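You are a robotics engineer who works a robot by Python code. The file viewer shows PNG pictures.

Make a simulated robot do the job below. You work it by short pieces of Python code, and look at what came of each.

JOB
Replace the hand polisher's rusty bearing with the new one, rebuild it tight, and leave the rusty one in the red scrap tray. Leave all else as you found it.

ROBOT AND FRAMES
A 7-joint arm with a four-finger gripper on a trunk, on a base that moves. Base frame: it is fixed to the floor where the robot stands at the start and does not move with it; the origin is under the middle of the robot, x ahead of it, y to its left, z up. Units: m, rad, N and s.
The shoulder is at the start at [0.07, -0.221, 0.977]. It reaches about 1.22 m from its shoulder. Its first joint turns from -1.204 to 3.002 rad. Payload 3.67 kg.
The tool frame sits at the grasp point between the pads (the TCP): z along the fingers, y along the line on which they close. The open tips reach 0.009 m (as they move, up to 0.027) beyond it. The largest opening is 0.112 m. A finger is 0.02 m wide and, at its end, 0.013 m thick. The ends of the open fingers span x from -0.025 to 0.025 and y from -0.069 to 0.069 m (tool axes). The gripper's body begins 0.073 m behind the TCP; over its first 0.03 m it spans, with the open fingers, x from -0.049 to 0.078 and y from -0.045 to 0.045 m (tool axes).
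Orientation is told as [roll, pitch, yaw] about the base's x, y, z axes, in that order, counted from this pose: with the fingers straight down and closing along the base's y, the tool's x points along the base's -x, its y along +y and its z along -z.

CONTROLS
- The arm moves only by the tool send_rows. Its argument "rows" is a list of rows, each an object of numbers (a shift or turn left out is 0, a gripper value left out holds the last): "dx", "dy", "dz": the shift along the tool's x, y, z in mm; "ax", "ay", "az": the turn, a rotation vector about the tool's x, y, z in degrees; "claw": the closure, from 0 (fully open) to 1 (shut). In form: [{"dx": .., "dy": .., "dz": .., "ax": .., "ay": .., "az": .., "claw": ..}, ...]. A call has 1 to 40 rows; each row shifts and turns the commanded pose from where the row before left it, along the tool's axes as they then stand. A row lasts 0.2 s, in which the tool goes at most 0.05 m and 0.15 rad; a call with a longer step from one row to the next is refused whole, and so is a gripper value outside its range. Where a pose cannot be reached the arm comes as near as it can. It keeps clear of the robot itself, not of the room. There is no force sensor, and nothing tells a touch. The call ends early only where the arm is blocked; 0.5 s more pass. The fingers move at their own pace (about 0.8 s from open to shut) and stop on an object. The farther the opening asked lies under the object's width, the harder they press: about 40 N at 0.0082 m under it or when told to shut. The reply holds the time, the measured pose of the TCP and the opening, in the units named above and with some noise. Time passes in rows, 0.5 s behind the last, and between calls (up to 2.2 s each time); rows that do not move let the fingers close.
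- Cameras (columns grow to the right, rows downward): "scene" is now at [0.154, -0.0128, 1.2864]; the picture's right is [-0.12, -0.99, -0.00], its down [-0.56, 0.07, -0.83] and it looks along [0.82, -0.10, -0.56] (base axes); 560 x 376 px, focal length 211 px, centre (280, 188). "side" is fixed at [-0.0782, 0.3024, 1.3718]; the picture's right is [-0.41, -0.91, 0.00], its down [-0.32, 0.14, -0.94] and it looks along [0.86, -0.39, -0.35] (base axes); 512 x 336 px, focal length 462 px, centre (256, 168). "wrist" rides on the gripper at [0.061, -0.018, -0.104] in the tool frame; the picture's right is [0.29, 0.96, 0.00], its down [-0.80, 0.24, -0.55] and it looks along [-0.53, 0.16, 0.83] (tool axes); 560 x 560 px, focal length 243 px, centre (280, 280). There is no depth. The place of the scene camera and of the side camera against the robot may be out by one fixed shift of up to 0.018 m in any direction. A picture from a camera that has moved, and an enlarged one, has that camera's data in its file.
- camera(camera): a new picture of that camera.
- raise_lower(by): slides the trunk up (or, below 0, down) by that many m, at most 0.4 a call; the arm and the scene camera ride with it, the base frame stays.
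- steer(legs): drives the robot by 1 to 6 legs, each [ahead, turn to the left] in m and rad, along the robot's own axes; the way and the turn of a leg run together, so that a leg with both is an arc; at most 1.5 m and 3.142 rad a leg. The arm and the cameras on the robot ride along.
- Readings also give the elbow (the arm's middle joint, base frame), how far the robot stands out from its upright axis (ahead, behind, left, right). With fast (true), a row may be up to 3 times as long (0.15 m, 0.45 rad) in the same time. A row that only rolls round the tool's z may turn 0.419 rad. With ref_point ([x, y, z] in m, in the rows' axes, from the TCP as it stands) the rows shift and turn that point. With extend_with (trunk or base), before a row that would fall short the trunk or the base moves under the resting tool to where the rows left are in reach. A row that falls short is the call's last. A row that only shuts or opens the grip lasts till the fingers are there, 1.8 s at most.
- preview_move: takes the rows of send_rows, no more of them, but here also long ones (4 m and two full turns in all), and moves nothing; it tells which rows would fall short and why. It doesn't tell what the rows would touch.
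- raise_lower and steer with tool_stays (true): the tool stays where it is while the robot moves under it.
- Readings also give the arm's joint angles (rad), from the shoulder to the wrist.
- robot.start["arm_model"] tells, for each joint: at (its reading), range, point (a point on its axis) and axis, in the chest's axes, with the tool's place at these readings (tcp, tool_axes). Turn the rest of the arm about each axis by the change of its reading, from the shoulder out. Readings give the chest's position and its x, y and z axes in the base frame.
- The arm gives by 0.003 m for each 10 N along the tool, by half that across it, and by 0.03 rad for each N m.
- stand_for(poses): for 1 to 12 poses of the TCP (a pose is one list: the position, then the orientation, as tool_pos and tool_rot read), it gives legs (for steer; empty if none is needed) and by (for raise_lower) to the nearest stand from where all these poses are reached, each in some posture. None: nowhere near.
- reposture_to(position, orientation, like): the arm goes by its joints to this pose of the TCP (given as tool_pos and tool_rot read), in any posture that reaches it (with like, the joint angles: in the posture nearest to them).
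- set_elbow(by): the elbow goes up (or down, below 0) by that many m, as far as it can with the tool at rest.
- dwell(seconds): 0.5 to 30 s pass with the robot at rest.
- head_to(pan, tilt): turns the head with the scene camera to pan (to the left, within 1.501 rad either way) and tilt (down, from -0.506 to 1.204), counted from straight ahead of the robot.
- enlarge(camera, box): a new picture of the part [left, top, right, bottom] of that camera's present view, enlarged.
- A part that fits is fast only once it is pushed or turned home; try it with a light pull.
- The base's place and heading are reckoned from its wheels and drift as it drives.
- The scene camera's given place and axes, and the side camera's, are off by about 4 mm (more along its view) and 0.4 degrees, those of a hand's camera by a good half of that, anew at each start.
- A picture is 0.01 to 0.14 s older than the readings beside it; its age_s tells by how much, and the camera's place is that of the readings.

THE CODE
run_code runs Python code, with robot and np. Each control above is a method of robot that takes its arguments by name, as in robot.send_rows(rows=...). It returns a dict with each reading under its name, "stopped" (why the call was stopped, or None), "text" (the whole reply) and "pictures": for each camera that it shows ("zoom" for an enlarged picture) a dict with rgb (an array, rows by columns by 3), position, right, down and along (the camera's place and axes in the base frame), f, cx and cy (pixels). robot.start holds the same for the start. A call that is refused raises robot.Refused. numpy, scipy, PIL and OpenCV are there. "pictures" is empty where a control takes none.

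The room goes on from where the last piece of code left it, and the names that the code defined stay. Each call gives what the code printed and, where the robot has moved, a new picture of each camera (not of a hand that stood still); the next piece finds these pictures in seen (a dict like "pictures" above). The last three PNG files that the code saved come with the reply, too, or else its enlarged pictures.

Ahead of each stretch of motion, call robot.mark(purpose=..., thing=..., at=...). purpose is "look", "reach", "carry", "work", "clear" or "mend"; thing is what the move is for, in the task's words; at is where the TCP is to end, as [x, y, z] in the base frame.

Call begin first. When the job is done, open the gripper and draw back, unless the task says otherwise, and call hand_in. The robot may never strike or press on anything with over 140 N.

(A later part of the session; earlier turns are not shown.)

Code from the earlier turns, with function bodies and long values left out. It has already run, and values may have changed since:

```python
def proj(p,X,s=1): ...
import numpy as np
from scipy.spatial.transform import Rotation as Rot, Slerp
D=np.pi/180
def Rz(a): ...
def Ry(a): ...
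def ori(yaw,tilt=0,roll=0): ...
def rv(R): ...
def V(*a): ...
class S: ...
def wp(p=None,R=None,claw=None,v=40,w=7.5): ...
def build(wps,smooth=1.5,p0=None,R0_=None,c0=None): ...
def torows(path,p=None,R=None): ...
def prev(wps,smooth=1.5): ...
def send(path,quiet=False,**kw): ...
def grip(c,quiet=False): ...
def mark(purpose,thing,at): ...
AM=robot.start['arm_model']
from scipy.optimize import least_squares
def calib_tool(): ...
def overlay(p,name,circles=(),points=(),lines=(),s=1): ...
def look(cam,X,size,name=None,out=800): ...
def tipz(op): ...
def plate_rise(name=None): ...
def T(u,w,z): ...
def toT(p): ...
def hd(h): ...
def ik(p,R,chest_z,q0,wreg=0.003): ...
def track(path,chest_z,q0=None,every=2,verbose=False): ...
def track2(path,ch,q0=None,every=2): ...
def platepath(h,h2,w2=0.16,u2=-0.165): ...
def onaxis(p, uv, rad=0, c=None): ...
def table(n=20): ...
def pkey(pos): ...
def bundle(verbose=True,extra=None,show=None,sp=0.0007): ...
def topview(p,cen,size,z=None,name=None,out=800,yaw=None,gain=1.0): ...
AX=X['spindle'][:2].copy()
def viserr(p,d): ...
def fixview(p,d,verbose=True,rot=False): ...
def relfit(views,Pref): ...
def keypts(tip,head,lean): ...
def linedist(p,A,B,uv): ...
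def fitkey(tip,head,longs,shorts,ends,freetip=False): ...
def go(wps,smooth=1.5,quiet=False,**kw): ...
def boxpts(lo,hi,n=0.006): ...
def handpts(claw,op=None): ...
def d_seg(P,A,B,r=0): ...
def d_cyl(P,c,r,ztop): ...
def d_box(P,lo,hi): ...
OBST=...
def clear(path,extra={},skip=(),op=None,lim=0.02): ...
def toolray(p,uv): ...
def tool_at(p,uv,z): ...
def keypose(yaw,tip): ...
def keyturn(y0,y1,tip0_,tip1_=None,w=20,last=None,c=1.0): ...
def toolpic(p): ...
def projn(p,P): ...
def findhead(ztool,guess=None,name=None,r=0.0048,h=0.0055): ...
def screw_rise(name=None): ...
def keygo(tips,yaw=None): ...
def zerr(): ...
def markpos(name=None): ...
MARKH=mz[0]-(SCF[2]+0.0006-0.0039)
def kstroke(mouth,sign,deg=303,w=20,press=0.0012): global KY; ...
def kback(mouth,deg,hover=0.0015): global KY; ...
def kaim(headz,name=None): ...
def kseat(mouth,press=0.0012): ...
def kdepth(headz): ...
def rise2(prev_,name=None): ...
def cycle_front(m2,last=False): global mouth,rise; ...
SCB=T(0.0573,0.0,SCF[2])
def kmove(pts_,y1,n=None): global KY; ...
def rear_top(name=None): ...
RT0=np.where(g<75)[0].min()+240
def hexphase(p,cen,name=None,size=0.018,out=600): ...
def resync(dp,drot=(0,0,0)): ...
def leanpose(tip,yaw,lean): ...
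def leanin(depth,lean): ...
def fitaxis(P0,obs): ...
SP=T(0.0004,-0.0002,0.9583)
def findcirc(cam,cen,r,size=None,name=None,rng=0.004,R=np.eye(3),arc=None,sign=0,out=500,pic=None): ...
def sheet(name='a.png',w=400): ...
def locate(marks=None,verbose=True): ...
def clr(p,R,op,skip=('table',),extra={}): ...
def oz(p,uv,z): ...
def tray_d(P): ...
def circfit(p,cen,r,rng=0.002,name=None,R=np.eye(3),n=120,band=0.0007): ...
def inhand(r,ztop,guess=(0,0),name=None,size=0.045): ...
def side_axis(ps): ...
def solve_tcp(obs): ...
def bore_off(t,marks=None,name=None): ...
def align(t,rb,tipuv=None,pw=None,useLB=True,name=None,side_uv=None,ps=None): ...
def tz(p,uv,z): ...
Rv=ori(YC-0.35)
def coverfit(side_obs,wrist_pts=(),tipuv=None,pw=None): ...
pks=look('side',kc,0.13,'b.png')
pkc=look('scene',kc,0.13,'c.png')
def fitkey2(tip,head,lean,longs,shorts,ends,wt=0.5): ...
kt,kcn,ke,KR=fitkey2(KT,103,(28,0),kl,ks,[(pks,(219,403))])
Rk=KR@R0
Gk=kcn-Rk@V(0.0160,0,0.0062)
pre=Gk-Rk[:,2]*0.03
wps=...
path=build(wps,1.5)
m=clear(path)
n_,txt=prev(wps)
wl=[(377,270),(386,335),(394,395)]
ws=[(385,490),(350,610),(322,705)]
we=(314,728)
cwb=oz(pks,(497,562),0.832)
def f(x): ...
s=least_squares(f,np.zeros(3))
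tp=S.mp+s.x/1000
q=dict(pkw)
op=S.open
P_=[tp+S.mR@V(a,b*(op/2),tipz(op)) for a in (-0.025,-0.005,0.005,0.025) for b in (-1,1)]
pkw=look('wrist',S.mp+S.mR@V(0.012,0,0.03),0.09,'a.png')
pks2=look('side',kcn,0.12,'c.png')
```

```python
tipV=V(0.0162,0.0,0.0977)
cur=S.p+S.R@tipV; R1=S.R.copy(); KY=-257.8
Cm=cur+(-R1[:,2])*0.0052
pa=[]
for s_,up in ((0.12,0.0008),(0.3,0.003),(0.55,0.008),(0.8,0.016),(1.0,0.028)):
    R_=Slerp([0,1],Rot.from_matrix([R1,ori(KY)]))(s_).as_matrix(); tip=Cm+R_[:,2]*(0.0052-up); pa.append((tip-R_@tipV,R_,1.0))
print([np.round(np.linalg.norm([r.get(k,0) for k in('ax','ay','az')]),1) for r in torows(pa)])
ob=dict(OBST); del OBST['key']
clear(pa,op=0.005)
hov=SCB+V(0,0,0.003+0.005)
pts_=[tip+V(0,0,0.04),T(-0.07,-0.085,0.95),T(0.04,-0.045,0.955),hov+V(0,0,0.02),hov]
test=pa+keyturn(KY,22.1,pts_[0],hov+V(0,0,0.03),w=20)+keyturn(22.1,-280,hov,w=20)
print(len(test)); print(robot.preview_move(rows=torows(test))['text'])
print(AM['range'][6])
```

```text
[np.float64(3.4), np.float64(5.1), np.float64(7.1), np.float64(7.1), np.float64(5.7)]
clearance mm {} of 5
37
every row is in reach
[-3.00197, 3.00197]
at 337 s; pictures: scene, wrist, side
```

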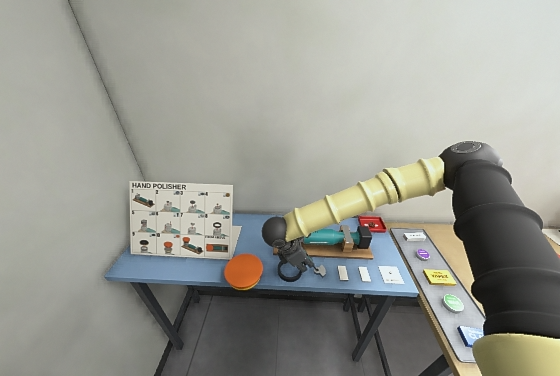

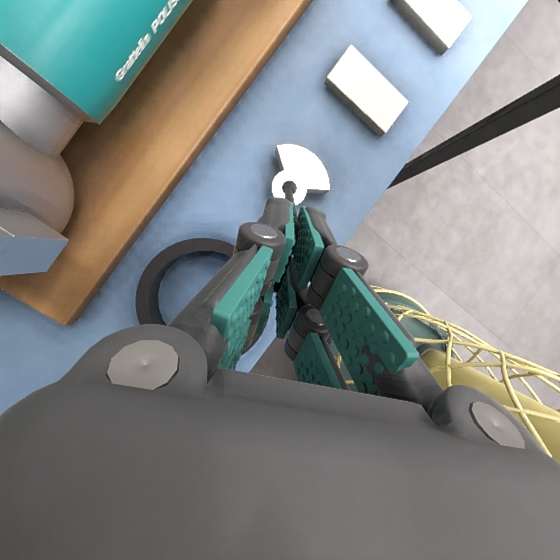

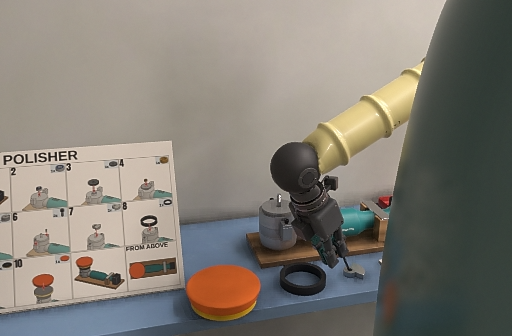

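```python
def kpath(y0,pts_,y1,n=None,w=19):
    P_=np.array(pts_); L=np.concatenate([[0],np.cumsum(np.linalg.norm(np.diff(P_,axis=0),axis=1))])
    n=n or max(int(np.ceil(abs(y1-y0)*1.25/w)),int(L[-1]/0.018))+1
    s=np.linspace(0,1,n+1)[1:]; s=0.5*s+0.5*(3*s**2-2*s**3); out=[]
    for a in s:
        ts=np.clip(a*L[-1]+np.linspace(-1,1,9)*0.012*min(1,4*min(a,1-a)),0,L[-1])
        tp_=np.array([np.interp(ts,L,P_[:,j]).mean() for j in range(3)])
        out.append((*keypose(y0+(y1-y0)*a,tp_),1.0))
    return out
pts_=[tip,tip+V(0,0,0.05),T(-0.07,-0.085,0.95),T(0.04,-0.045,0.955),hov+V(0,0,0.02),hov+V(0,0,0.004)]
path=pa+kpath(KY,pts_,22.1)+keygo([hov],22.1)
tips=np.array([p+R@tipV for p,R,c_ in path]); print(len(path),{k:round(float(f(tips[5:]).min())*1000,1) for k,f in OBST.items() if f(tips[5:]).min()<0.03})
m=clear(path,op=0.005)
mark('carry','hex key',path[-1][0])
send(path,fast=True); KY=22.1
pw=look('wrist',S.mp+S.mR@tipV,0.03,'a.png'); ps=look('side',S.p+S.R@V(0.016,0,0.06),0.11,'b.png')
print(markpos('c.png'))
```

```text
26 {'head': 13.3, 'lugs': 4.7, 'cw': 27.2}
clearance mm {} of 26
t 343.0 stopped None | meas [ 0.8199 -0.1258  1.0257] rpy [ 0.1  -0.28 21.96] | meas-cmd mm [ 0.27 -1.27 -0.16] deg [ 0.2  -0.22 -0.14] | open 0.0051 
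   q [ 1.696  0.592  1.398  1.52   1.679  1.471 -2.611] elbow [0.496, -0.4828, 1.2899] chest z 1.2372 base [-0.023, 0.0029, -0.001]
(0.973, 61.233257723376816)
at 343 s; pictures: scene, wrist, side, a.png, b.png, c.png
```

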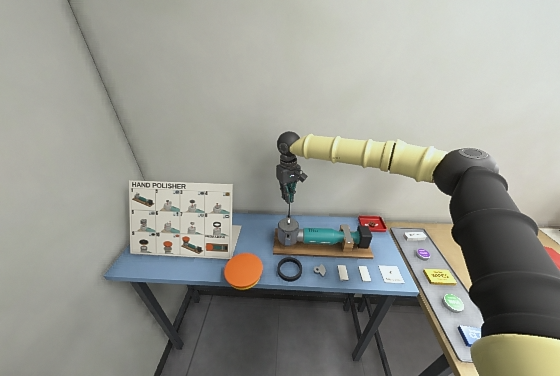

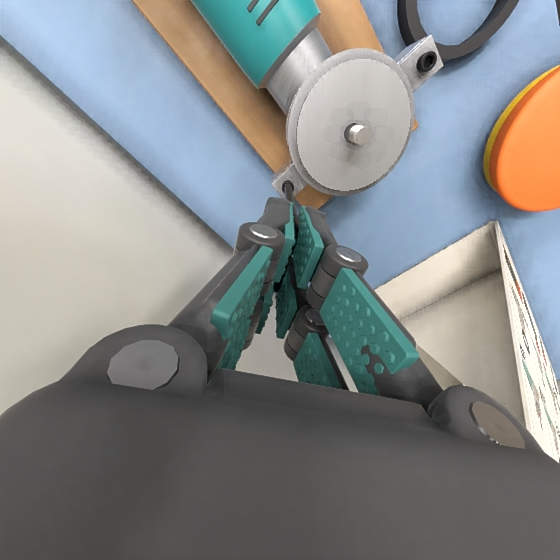

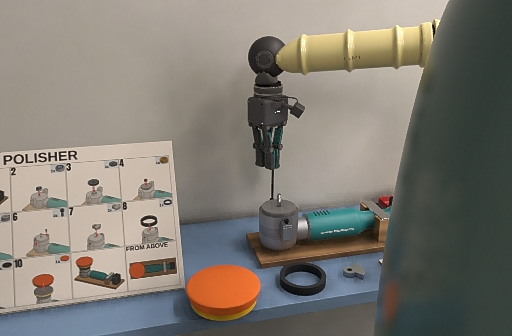

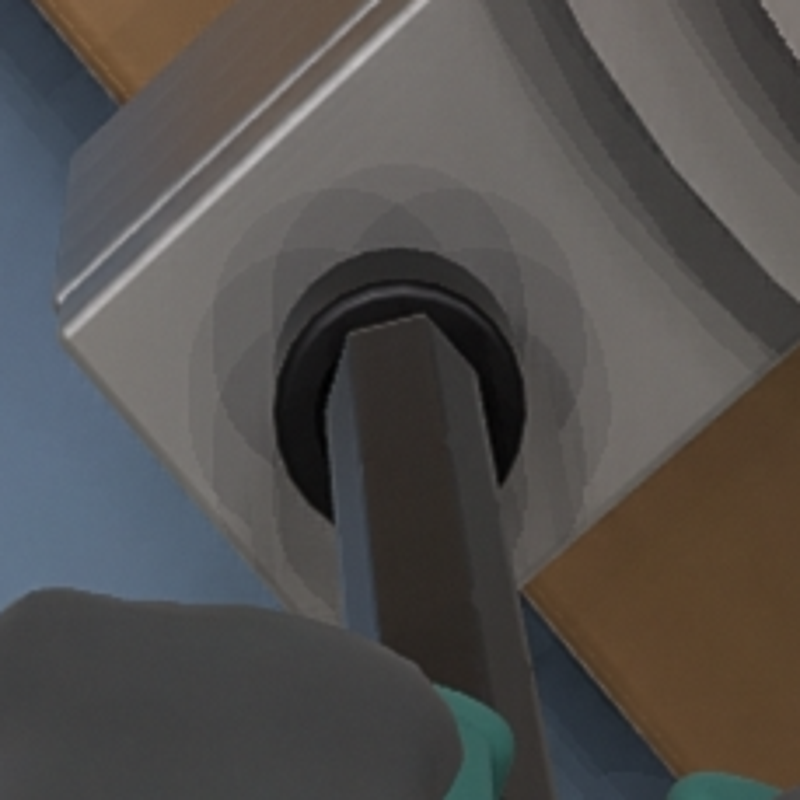

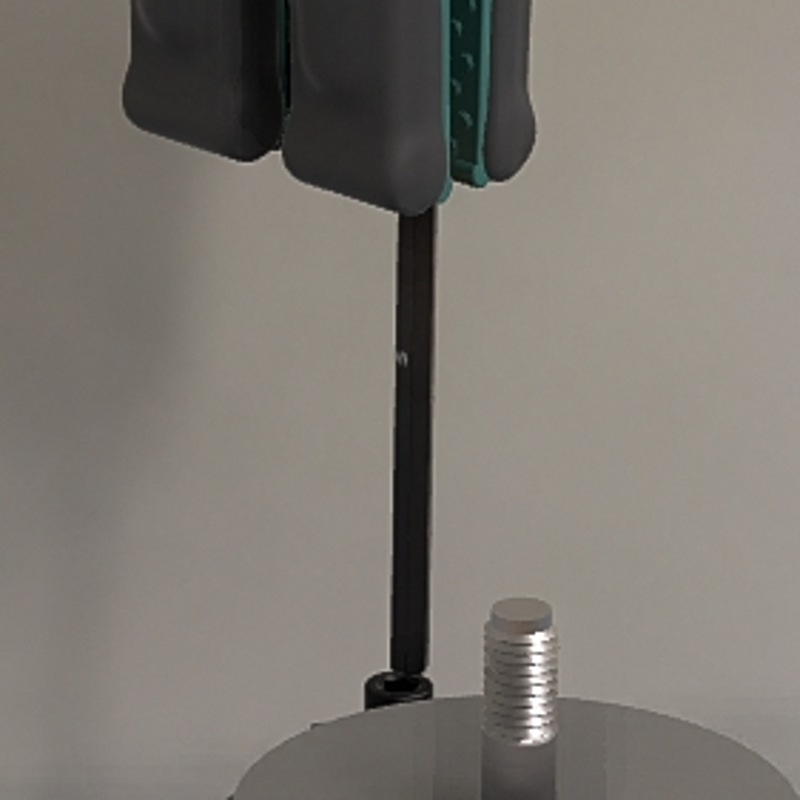

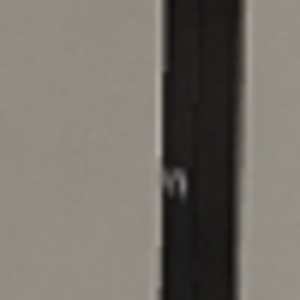

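```python
op=S.open
# hand height from the pad corners in the side picture
c1=S.mp+S.mR@V(0.025,op/2+0.0015,tipz(op)); c2=S.mp+S.mR@V(0.025,-op/2-0.0015,tipz(op))
for c_,uv in ((c1,(443,204)),(c2,(483,188))): print(proj(ps,c_),uv,'dz mm',(proj(ps,c_)[1]-uv[1])/7.27/0.93)
mz=onaxis(ps,(402,359),0,(S.mp+S.mR@(tipV+V(0,0.0025,0)))[:2]); print(mz, 'tip by mark',mz[0]-MARKH,'meas TCP z',S.mp[2],zerr())
for z in (0.0977,0.0995): print(tool_at(pw,(402,392),z))
```

```text
[438.5693 183.1011] (443, 204) dz mm -3.091049494620408
[478.1375 168.1999] (483, 188) dz mm -2.9285348106460987
(0.9724, 0.0012) tip by mark 0.9247634533699947 meas TCP z 1.0257012550289737 [-0.2 -0.4 -3.2]
[ 0.0164 -0.      0.0977]
[0.0161 0.0002 0.0995]
at 343 s; pictures: none, as the robot has not moved
```

```python
tipV=V(0.0164,0.0,0.098)
rise=2.98
mouth,sc,gap=kaim(SCB[2]+rise/1000,'a.png')
if sc>0.3 and gap>0.0005:
    mark('work','rear cover screw',keypose(KY,mouth-V(0,0,0.005))[0])
    kseat(mouth); dep=kdepth(SCB[2]+rise/1000); print('depth',dep*1000,'rear',(RT0-rear_top())/18.4)
    pw=look('wrist',S.mp+S.mR@(tipV-V(0,0,0.004)),0.03,'b.png'); ps=look('side',SCB+V(0,0,0.005),0.04,'c.png')
```

```text
head in tool [ 15.26   0.36 100.32] score 0.56 k -2
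gap 2.32 mark 59 lateral [-1.14  0.36] mouth [ 0.8053 -0.1301  0.9255]
depth 3.8799999999999946 rear 2.9919448755351614
at 344 s; pictures: scene, wrist, side, a.png, b.png, c.png
```

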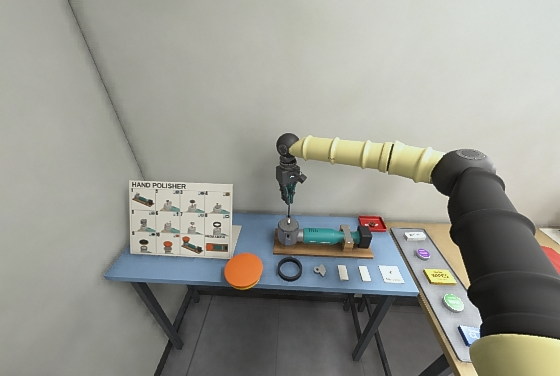

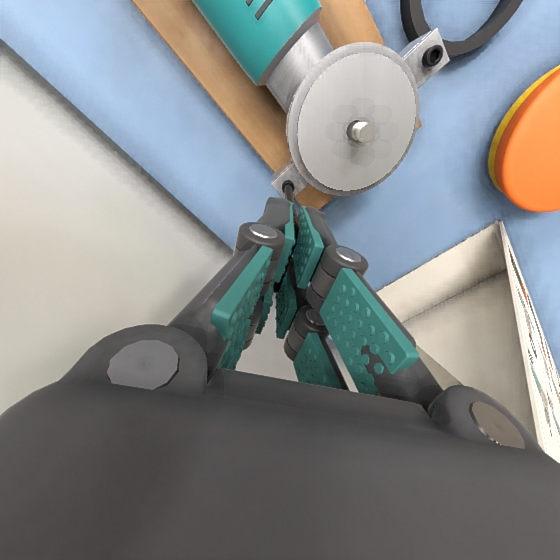

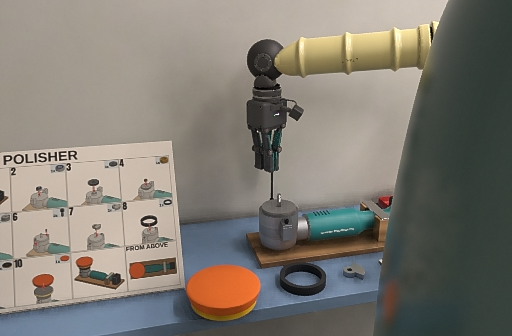

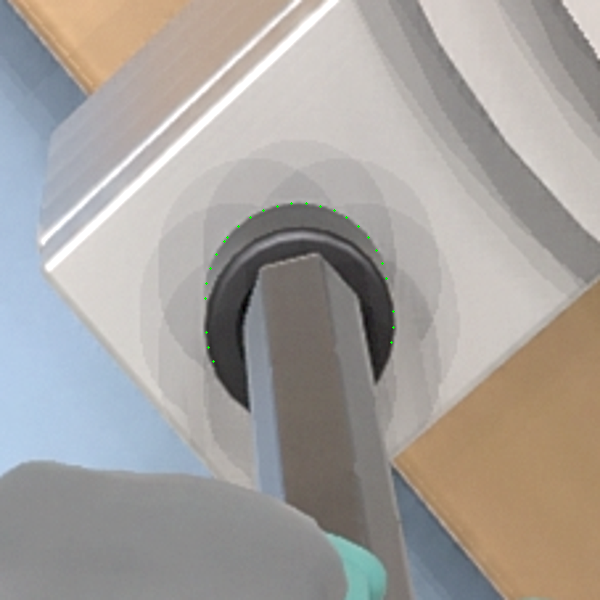

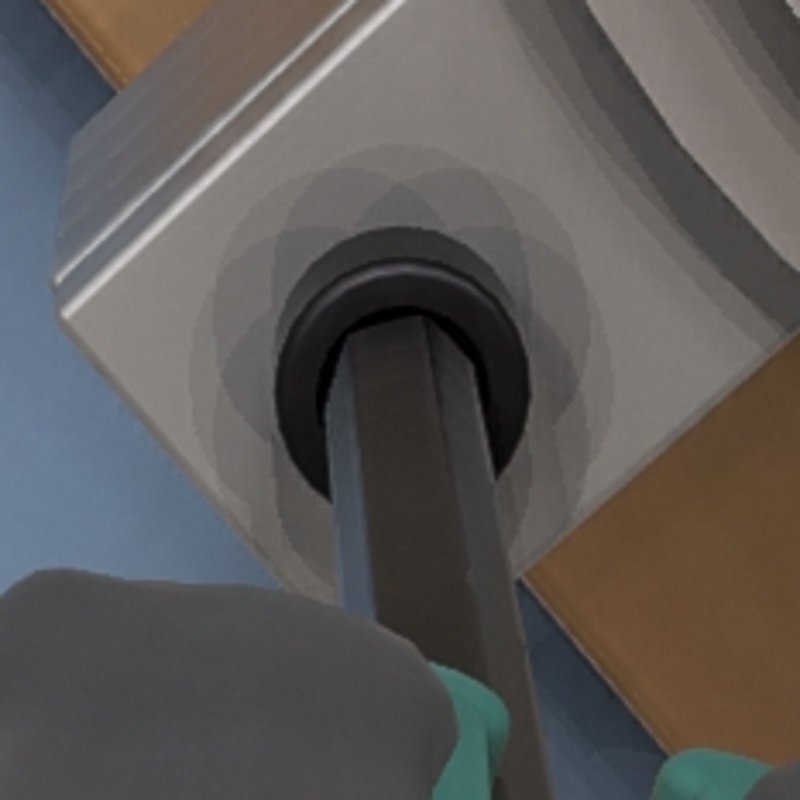

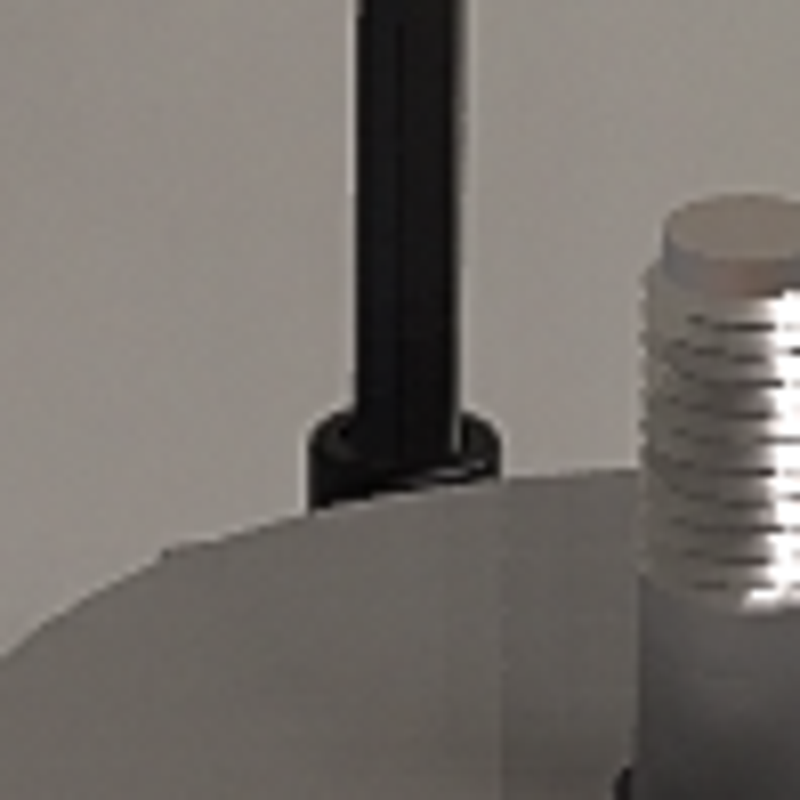

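```python
mouth=kstroke(mouth,-1,300); print(S.q)
r2=(RT0-rear_top())/18.4; print('rise',r2,'depth',kdepth(SCB[2]+r2/1000)*1000); rise=r2
pw=look('wrist',S.mp+S.mR@(tipV-V(0,0,0.004)),0.03,'b.png'); ps=look('side',SCB+V(0,0,0.005),0.04,'c.png')
```

```text
stroke True lag -0.48 open 0.0051 zerr [ 0.1 -0.3 -2.3]
[1.834 0.552 1.175 1.545 1.81  1.33  2.635]
rise 2.1715608539761146 depth 3.971560853976097
at 348 s; pictures: scene, wrist, side, b.png, c.png
```

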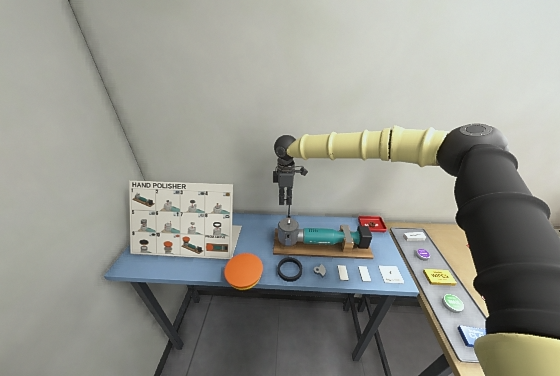

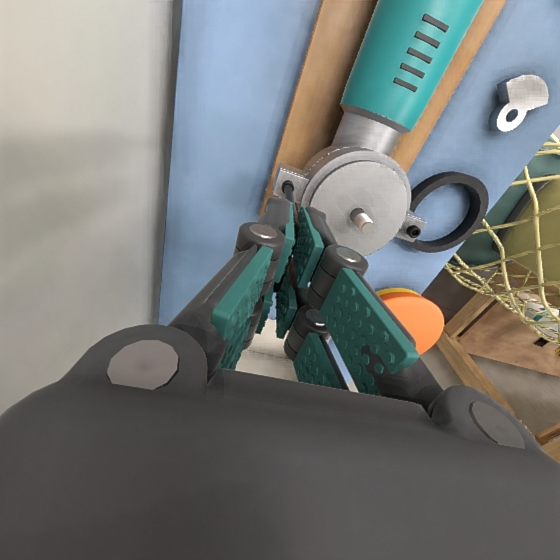

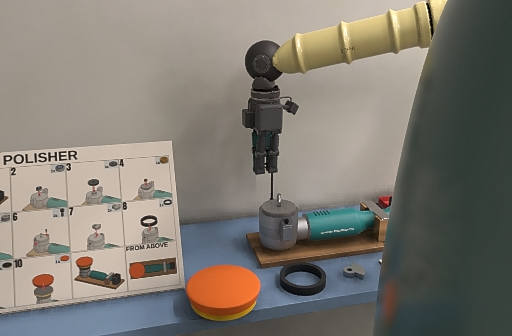

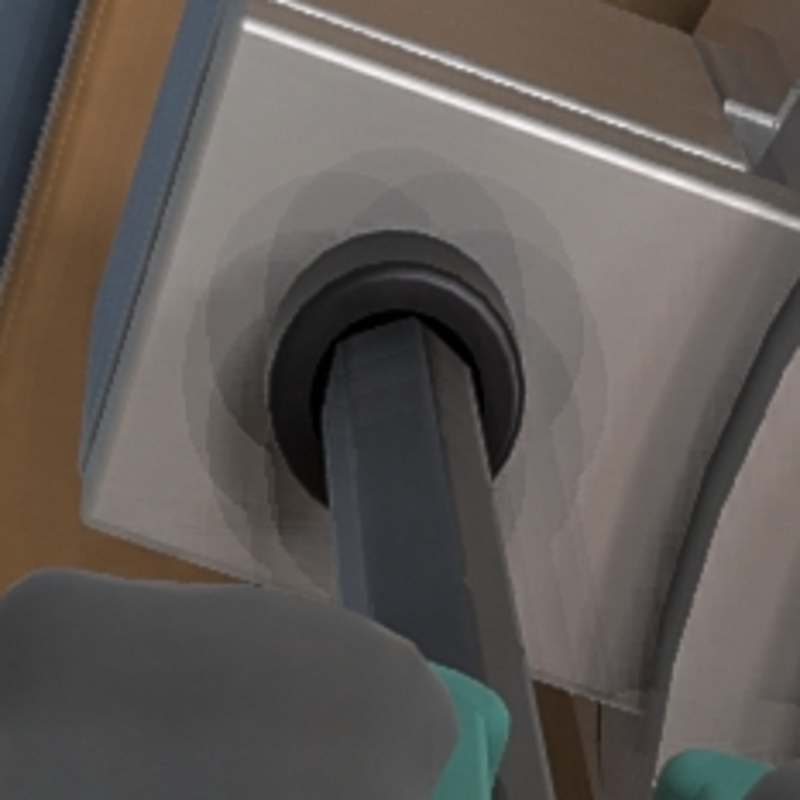

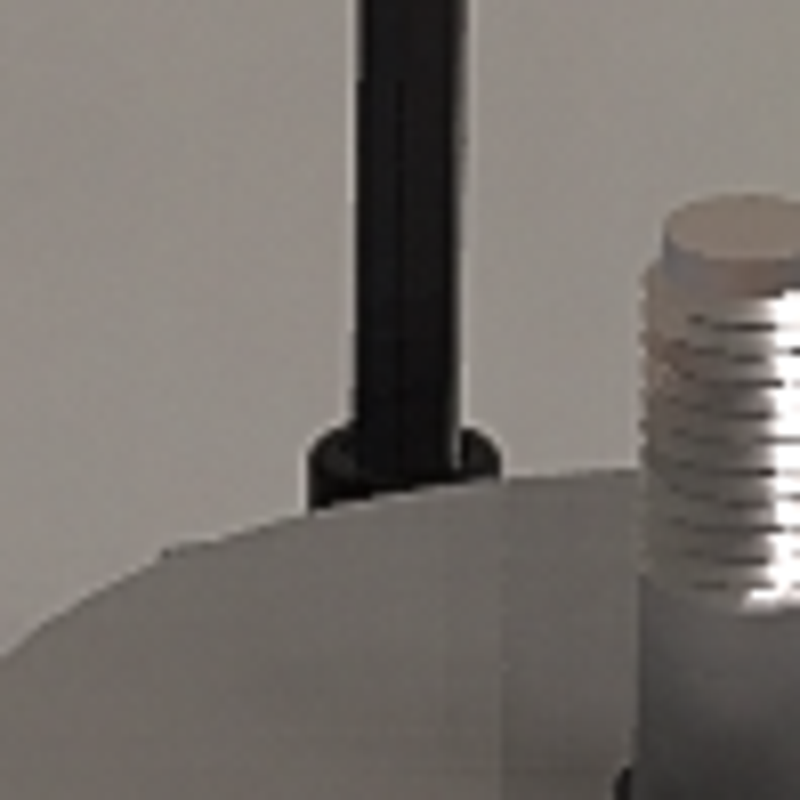

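```python
def rr(): return (RT0-rear_top())/18.4
def tcycle(SC,risef,deg=303,back=303):
    global mouth,rise
    kback(mouth,back,hover=0.003)
    m2,sc,gap=kaim(SC[2]+rise/1000,'a.png')
    if sc<0.25 or gap<0.0002 or np.linalg.norm((m2-mouth)[:2])>0.003: print('aim doubtful'); return False
    kseat(m2); dep=kdepth(SC[2]+rise/1000); print('depth %.2f'%(dep*1000)); mouth=m2
    if dep<0.0028: return False
    mouth=kstroke(m2,-1,deg); r2=risef(); print('rise',r2,'drop',rise-r2,'KY',KY); rise=r2
    return True
ok=tcycle(SCB,rr)
if ok: ok=tcycle(SCB,rr)
ps=look('side',SCB+V(0,0,0.005),0.04,'c.png')
```

```text
head in tool [16.05 -0.18 99.73] score 0.58 k -2
gap 1.73 mark 71 lateral [-0.35 -0.18] mouth [ 0.8057 -0.1303  0.926 ]
depth 4.07
stroke True lag -0.27 open 0.0051 zerr [-1.2 -1.5 -1. ]
rise 1.3488372043360704 drop 0.8227236496400443 KY -277.9
head in tool [ 17.18  -0.9  100.75] score 0.62 k -1
gap 2.75 mark 76 lateral [ 0.78 -0.9 ] mouth [ 0.8053 -0.1315  0.9254]
depth 0.15
at 362 s; pictures: scene, wrist, side, a.png, c.png
```

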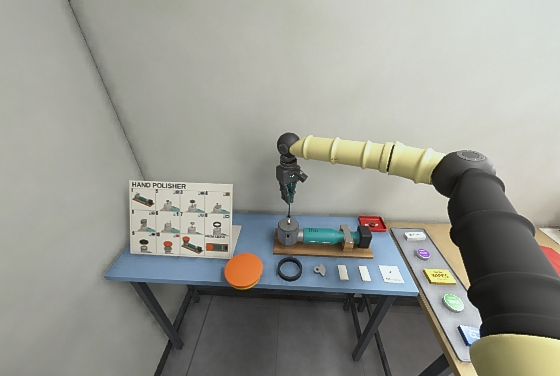

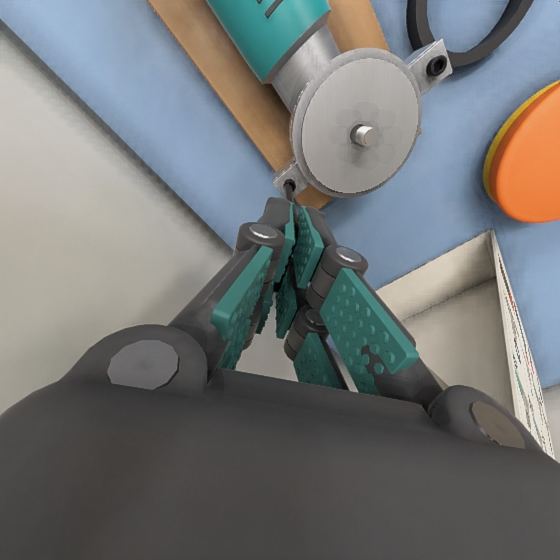

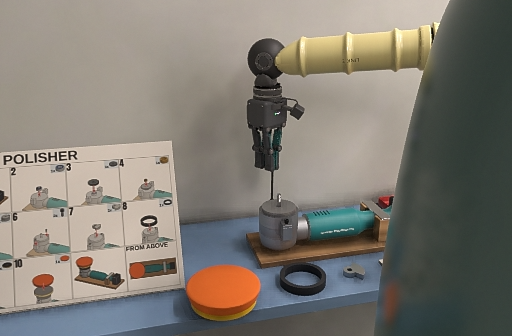

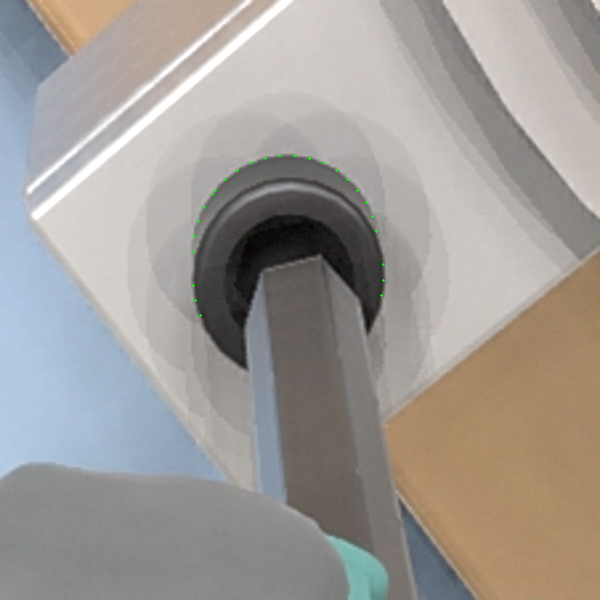

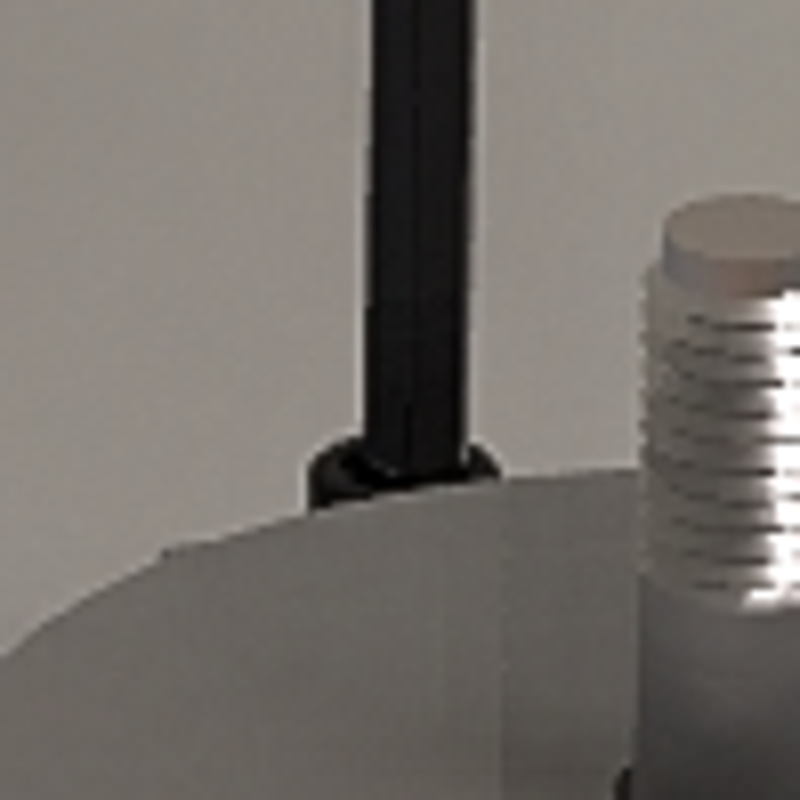

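```python
c_,sc=findhead(tipV[2],name='a.png'); d=S.R@((c_-tipV+V(0.0001,-0.0001,0))*V(1,1,0)); print(d*1000)
pw=look('wrist',S.mp+S.mR@tipV,0.02,'b.png'); print(tool_at(pw,(400,400),tipV[2]))
```

```text
head in tool [16.95  1.19 98.  ] score 0.58 k 0
[-1.0524  0.7077  0.    ]
[0.0164 0.0001 0.098 ]
at 362 s; pictures: a.png, b.png
```

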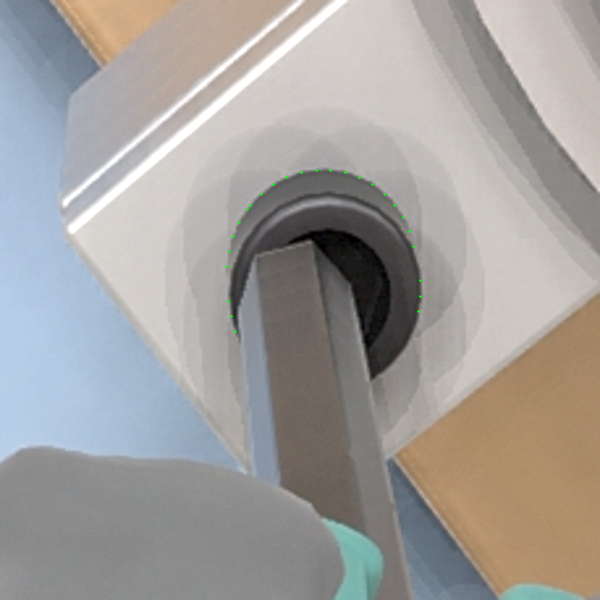

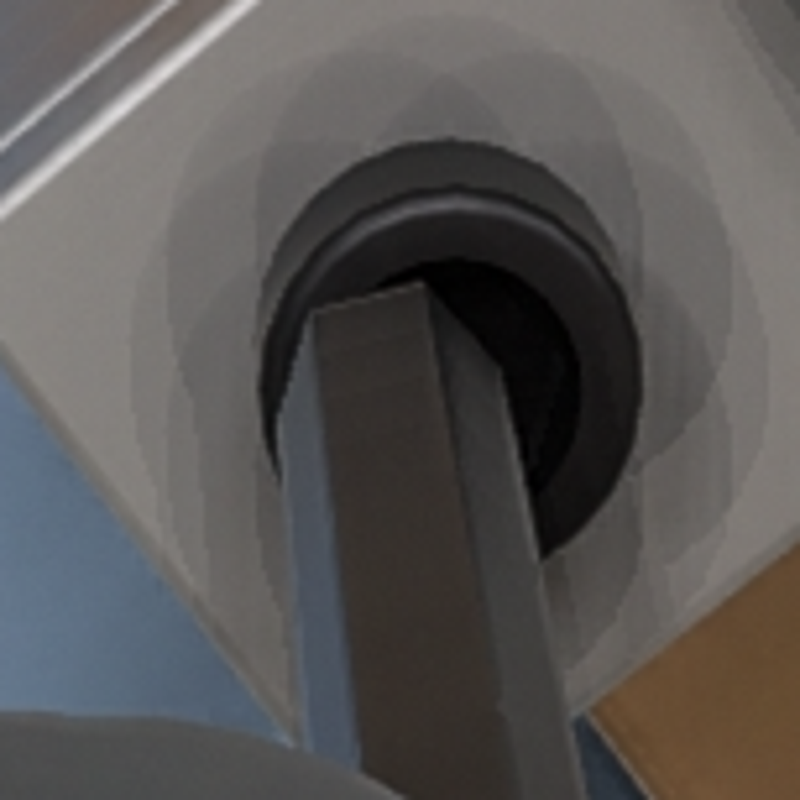

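```python
mark('mend','rear cover screw',keypose(KY,mouth-V(0,0,0.005))[0])
m1=V(0.8049,-0.1304,mouth[2])
send(keygo([mouth-V(0,0,0.002),mouth+V(0,0,0.001),m1+V(0,0,0.002)]),quiet=True)
pw=look('wrist',S.mp+S.mR@tipV,0.02,'b.png')
m2,sc,gap=kaim(SCB[2]+rise/1000,'a.png'); print(zerr())
```

```text
head in tool [17.24 -0.61 99.65] score 0.62 k -1
gap 1.65 mark 64 lateral [ 0.84 -0.61] mouth [ 0.8044 -0.1314  0.9257]
[-3.  -2.8 -3.5]
at 363 s; pictures: scene, wrist, side, b.png, a.png
```

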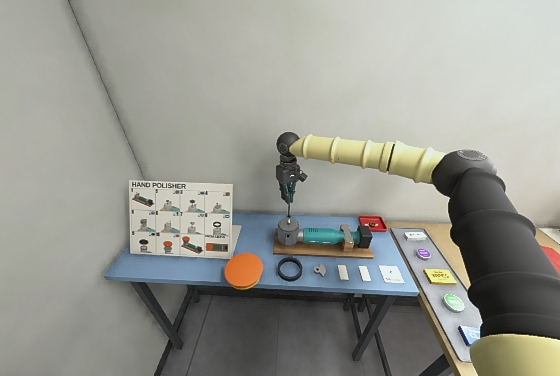

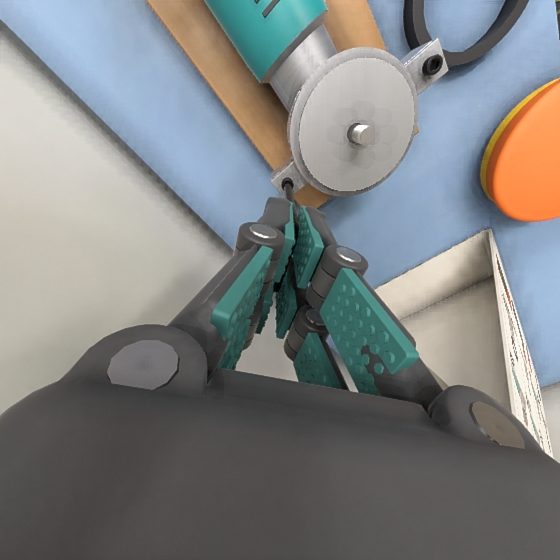

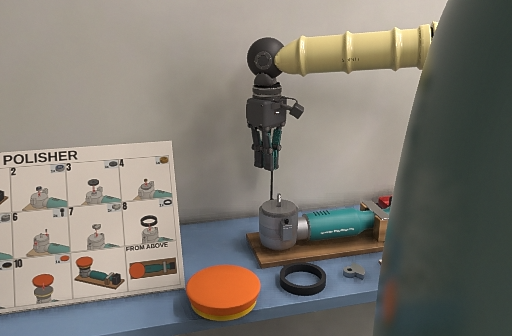

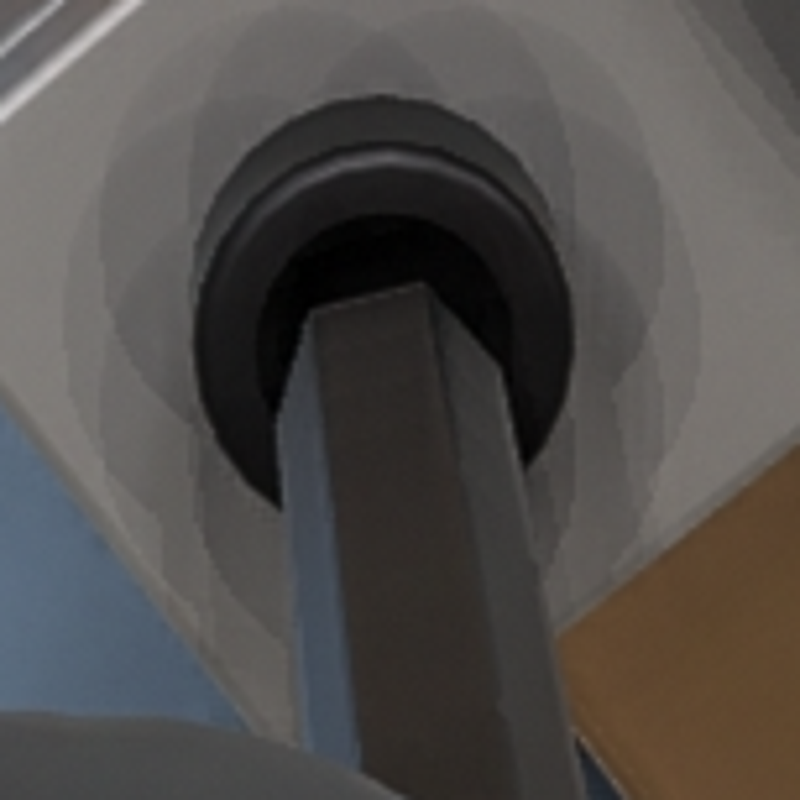

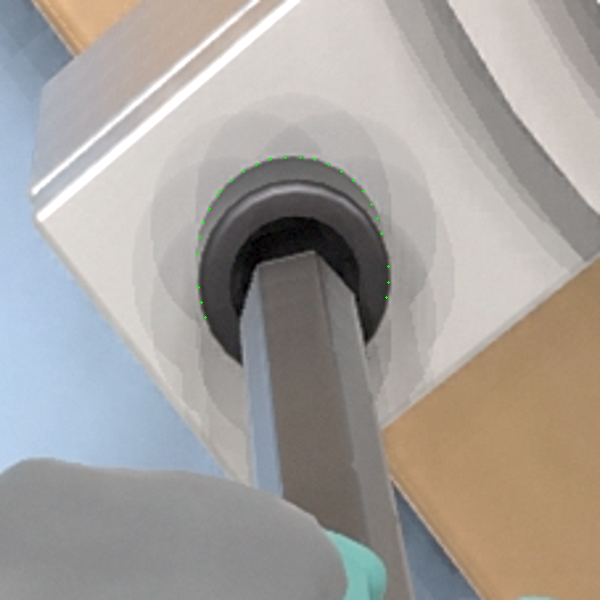

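```python
tipV=tool_at(pw,(388,391),0.098); print(tipV)
def kseat2(SC,name='a.png'):
    "two-stage seating: the arm's play is taken up on the way down before the last aim"
    hz=SC[2]+rise/1000
    m1,sc,gap=kaim(hz,name)
    cur=S.p+S.R@tipV
    if sc<0.25 or gap<0.0001 or np.linalg.norm((m1-cur)[:2])>0.003: print('aim doubtful'); return None
    if gap>0.0011:
        mid=cur+(m1-cur)*V(0.6,0.6,0); mid[2]=m1[2]+0.0007
        send(keygo([(cur+mid)/2,mid]),quiet=True)
        m1,sc,gap=kaim(hz,name); cur=S.p+S.R@tipV
        if sc<0.25 or np.linalg.norm((m1-cur)[:2])>0.002: print('aim doubtful'); return None
    m1=cur+(m1-cur)*V(0.85,0.85,1)
    send(keygo([m1+V(0,0,max(min(gap*0.6,0.0006),0.0002)),m1-V(0,0,0.0004),m1-V(0,0,0.0018),m1-V(0,0,0.0035),m1-V(0,0,0.0051)]),quiet=True)
    dep=kdepth(hz); print('depth %.2f'%(dep*1000))
    return m1 if dep>0.0028 else None
m=kseat2(SCB)
if m is not None:
    mark('work','rear cover screw',keypose(KY,m-V(0,0,0.005))[0])
    mouth=kstroke(m,-1,303); r2=rr(); print('rise',r2,'drop',rise-r2,'KY',KY); rise=r2
ps=look('side',SCB+V(0,0,0.005),0.04,'c.png')
```

```text
[ 0.0165 -0.0003  0.098 ]
head in tool [17.23 -0.59 99.65] score 0.61 k -1
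gap 1.65 mark 60 lateral [ 0.75 -0.32] mouth [ 0.8043 -0.1314  0.9257]
head in tool [16.27 -0.42 98.15] score 0.61 k -1
gap 0.15 mark 63 lateral [-0.22 -0.14] mouth [ 0.8048 -0.1313  0.9263]
depth 4.05
stroke True lag -0.38 open 0.0051 zerr [-2.9 -3.2 -2.4]
rise 0.49091651337295106 drop 0.8579206909631193 KY -277.9
at 369 s; pictures: scene, wrist, side, a.png, c.png
```

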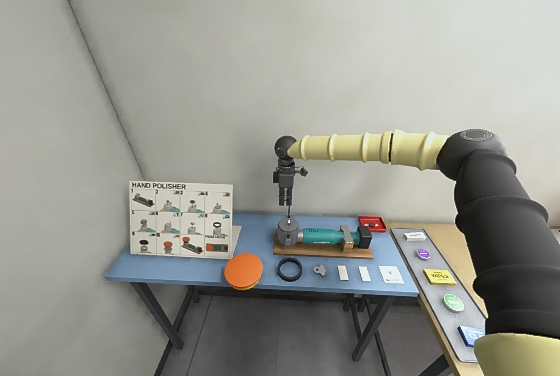

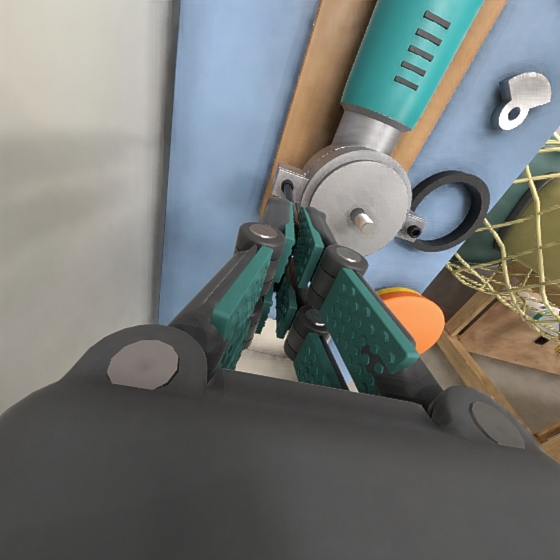

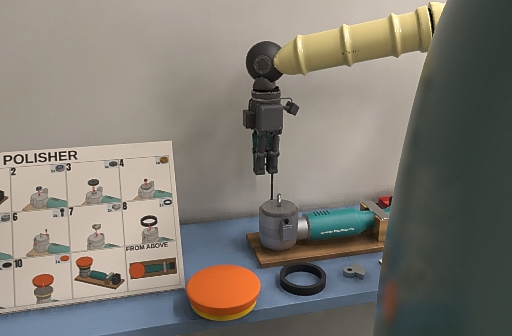

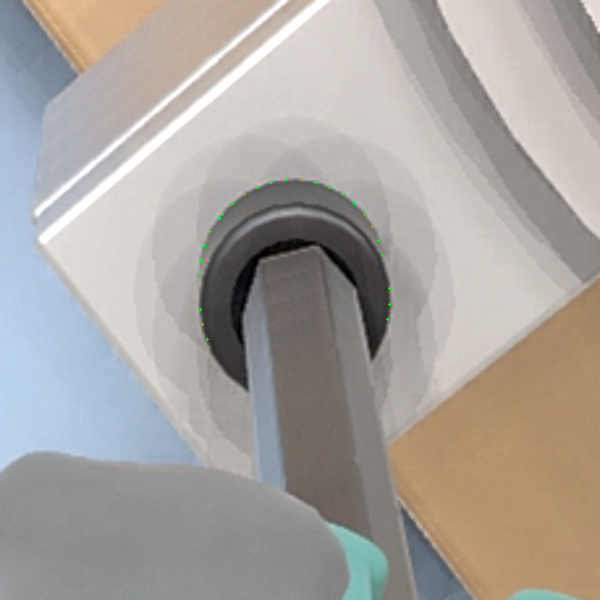

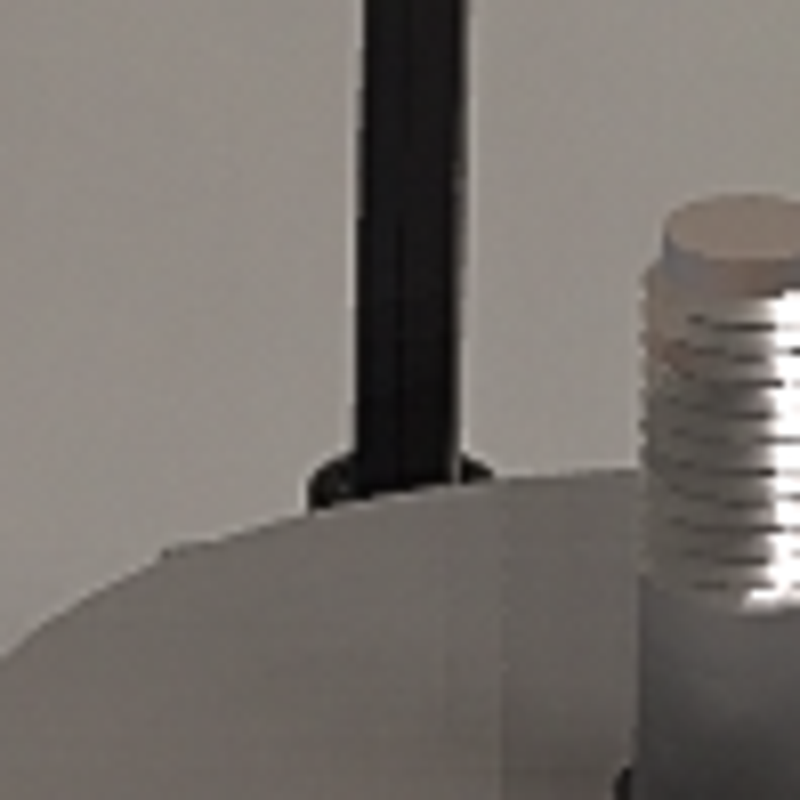

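```python
kback(mouth,303,hover=0.003)
m=kseat2(SCB)
def lag():
    L=S.log[-1]; r=S.last
    return round(rv(S.mR@S.R.T)[2]/D,2)
if m is not None:
    mouth=kstroke(m,-1,170); r2=rr(); print('rise',r2,'drop',rise-r2,'KY',KY); rise=r2
    pw=look('wrist',S.mp+S.mR@(tipV-V(0,0,0.004)),0.03,'b.png'); ps=look('side',SCB+V(0,0,0.005),0.04,'c.png')
```

```text
head in tool [ 16.02  -1.08 100.91] score 0.67 k 0
gap 2.91 mark 62 lateral [-0.46 -0.8 ] mouth [ 0.8055 -0.1319  0.9255]
head in tool [16.5  -0.05 98.61] score 0.67 k -1
gap 0.61 mark 75 lateral [0.02 0.23] mouth [ 0.805  -0.1316  0.9256]
depth 4.19
stroke True lag -0.87 open 0.0051 zerr [-2.7 -3.5 -3. ]
rise 0.052051433204247176 drop 0.4388650801687039 KY -144.89999999999998
at 377 s; pictures: scene, wrist, side, a.png, b.png, c.png
```

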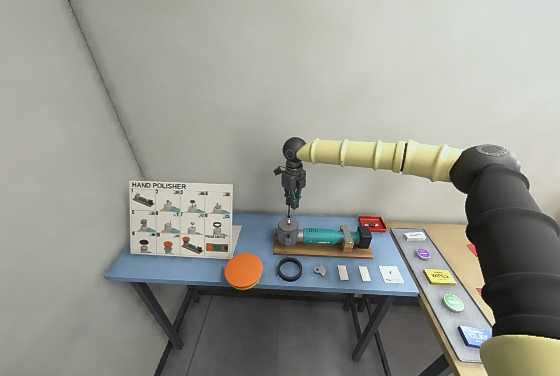

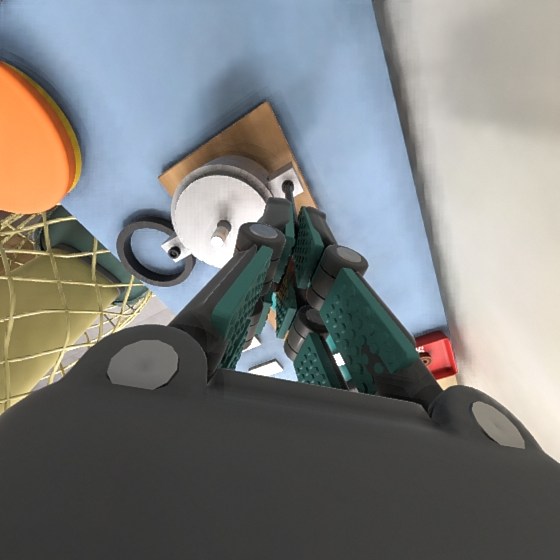

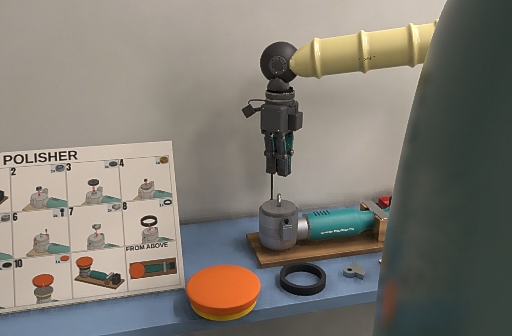

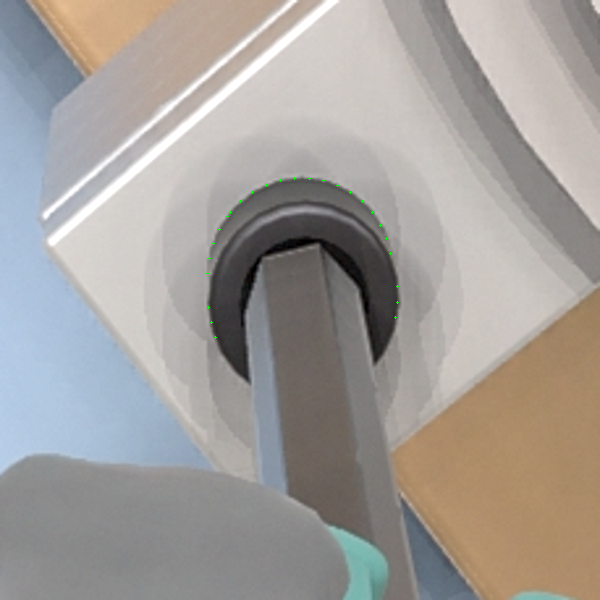

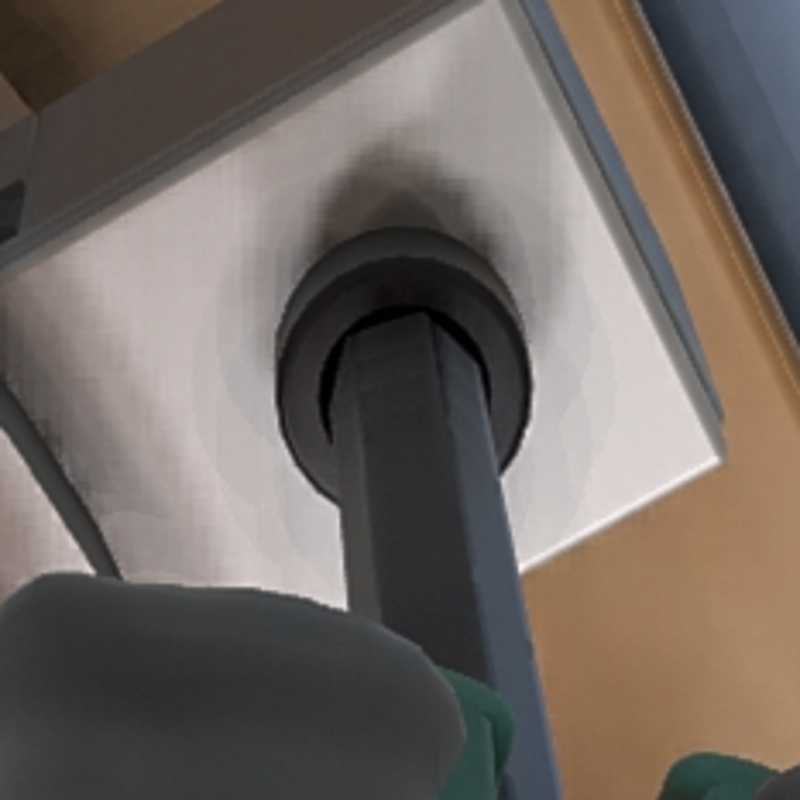

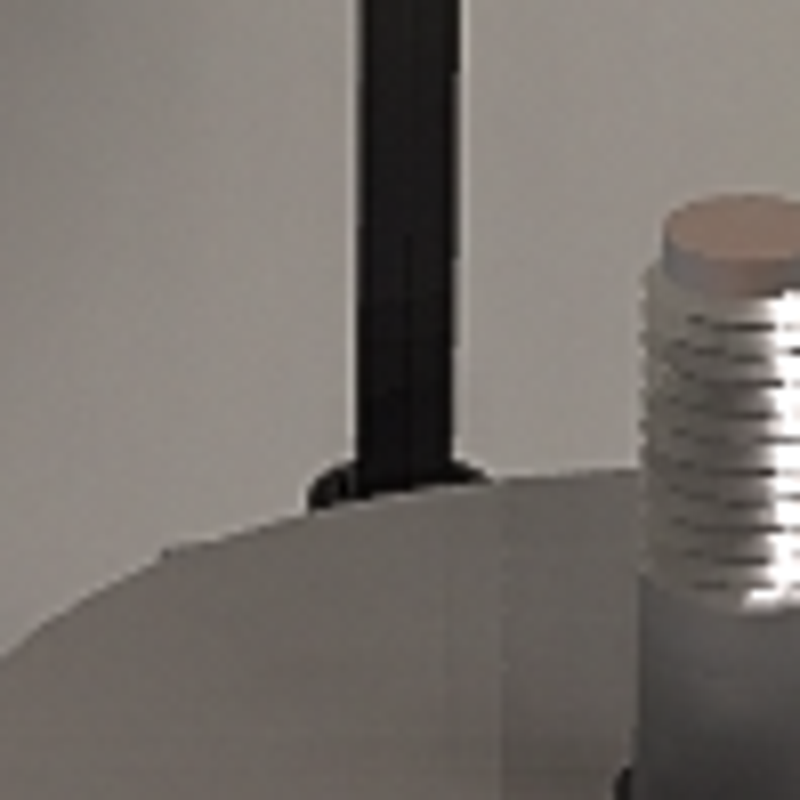

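```python
def kstep(deg):
    global KY,mouth
    a=mouth-V(0,0,0.0051)
    pa=[(*keypose(KY-deg*s,a),1.0) for s in ((0.5,1) if deg>6 else (1,))]; KY-=deg
    send(pa,quiet=True); print('KY %.1f'%KY,'lag',lag(),'tilt',np.round(rv(S.mR@S.R.T)[:2]/D,2),'open',S.open,'q7',S.q[6]); return lag()
for dg in (12,8,8,8):
    l=kstep(dg)
    if l>0.3 or S.open>0.0058: break
print('rise',rr())
pw=look('wrist',S.mp+S.mR@(tipV-V(0,0,0.004)),0.03,'b.png'); pw2=look('wrist',S.mp+S.mR@V(0.012,0,0.03),0.09,'a.png')
```

```text
KY -156.9 lag -0.58 tilt [ 0.15 -0.28] open 0.0051 q7 0.553
KY -164.9 lag -0.56 tilt [ 0.27 -0.74] open 0.0051 q7 0.7
KY -172.9 lag -0.44 tilt [ 0.25 -0.18] open 0.0051 q7 0.833
KY -180.9 lag -0.29 tilt [ 0.16 -0.59] open 0.0051 q7 0.976
rise -0.01262410527755944
at 380 s; pictures: scene, wrist, side, b.png, a.png
```

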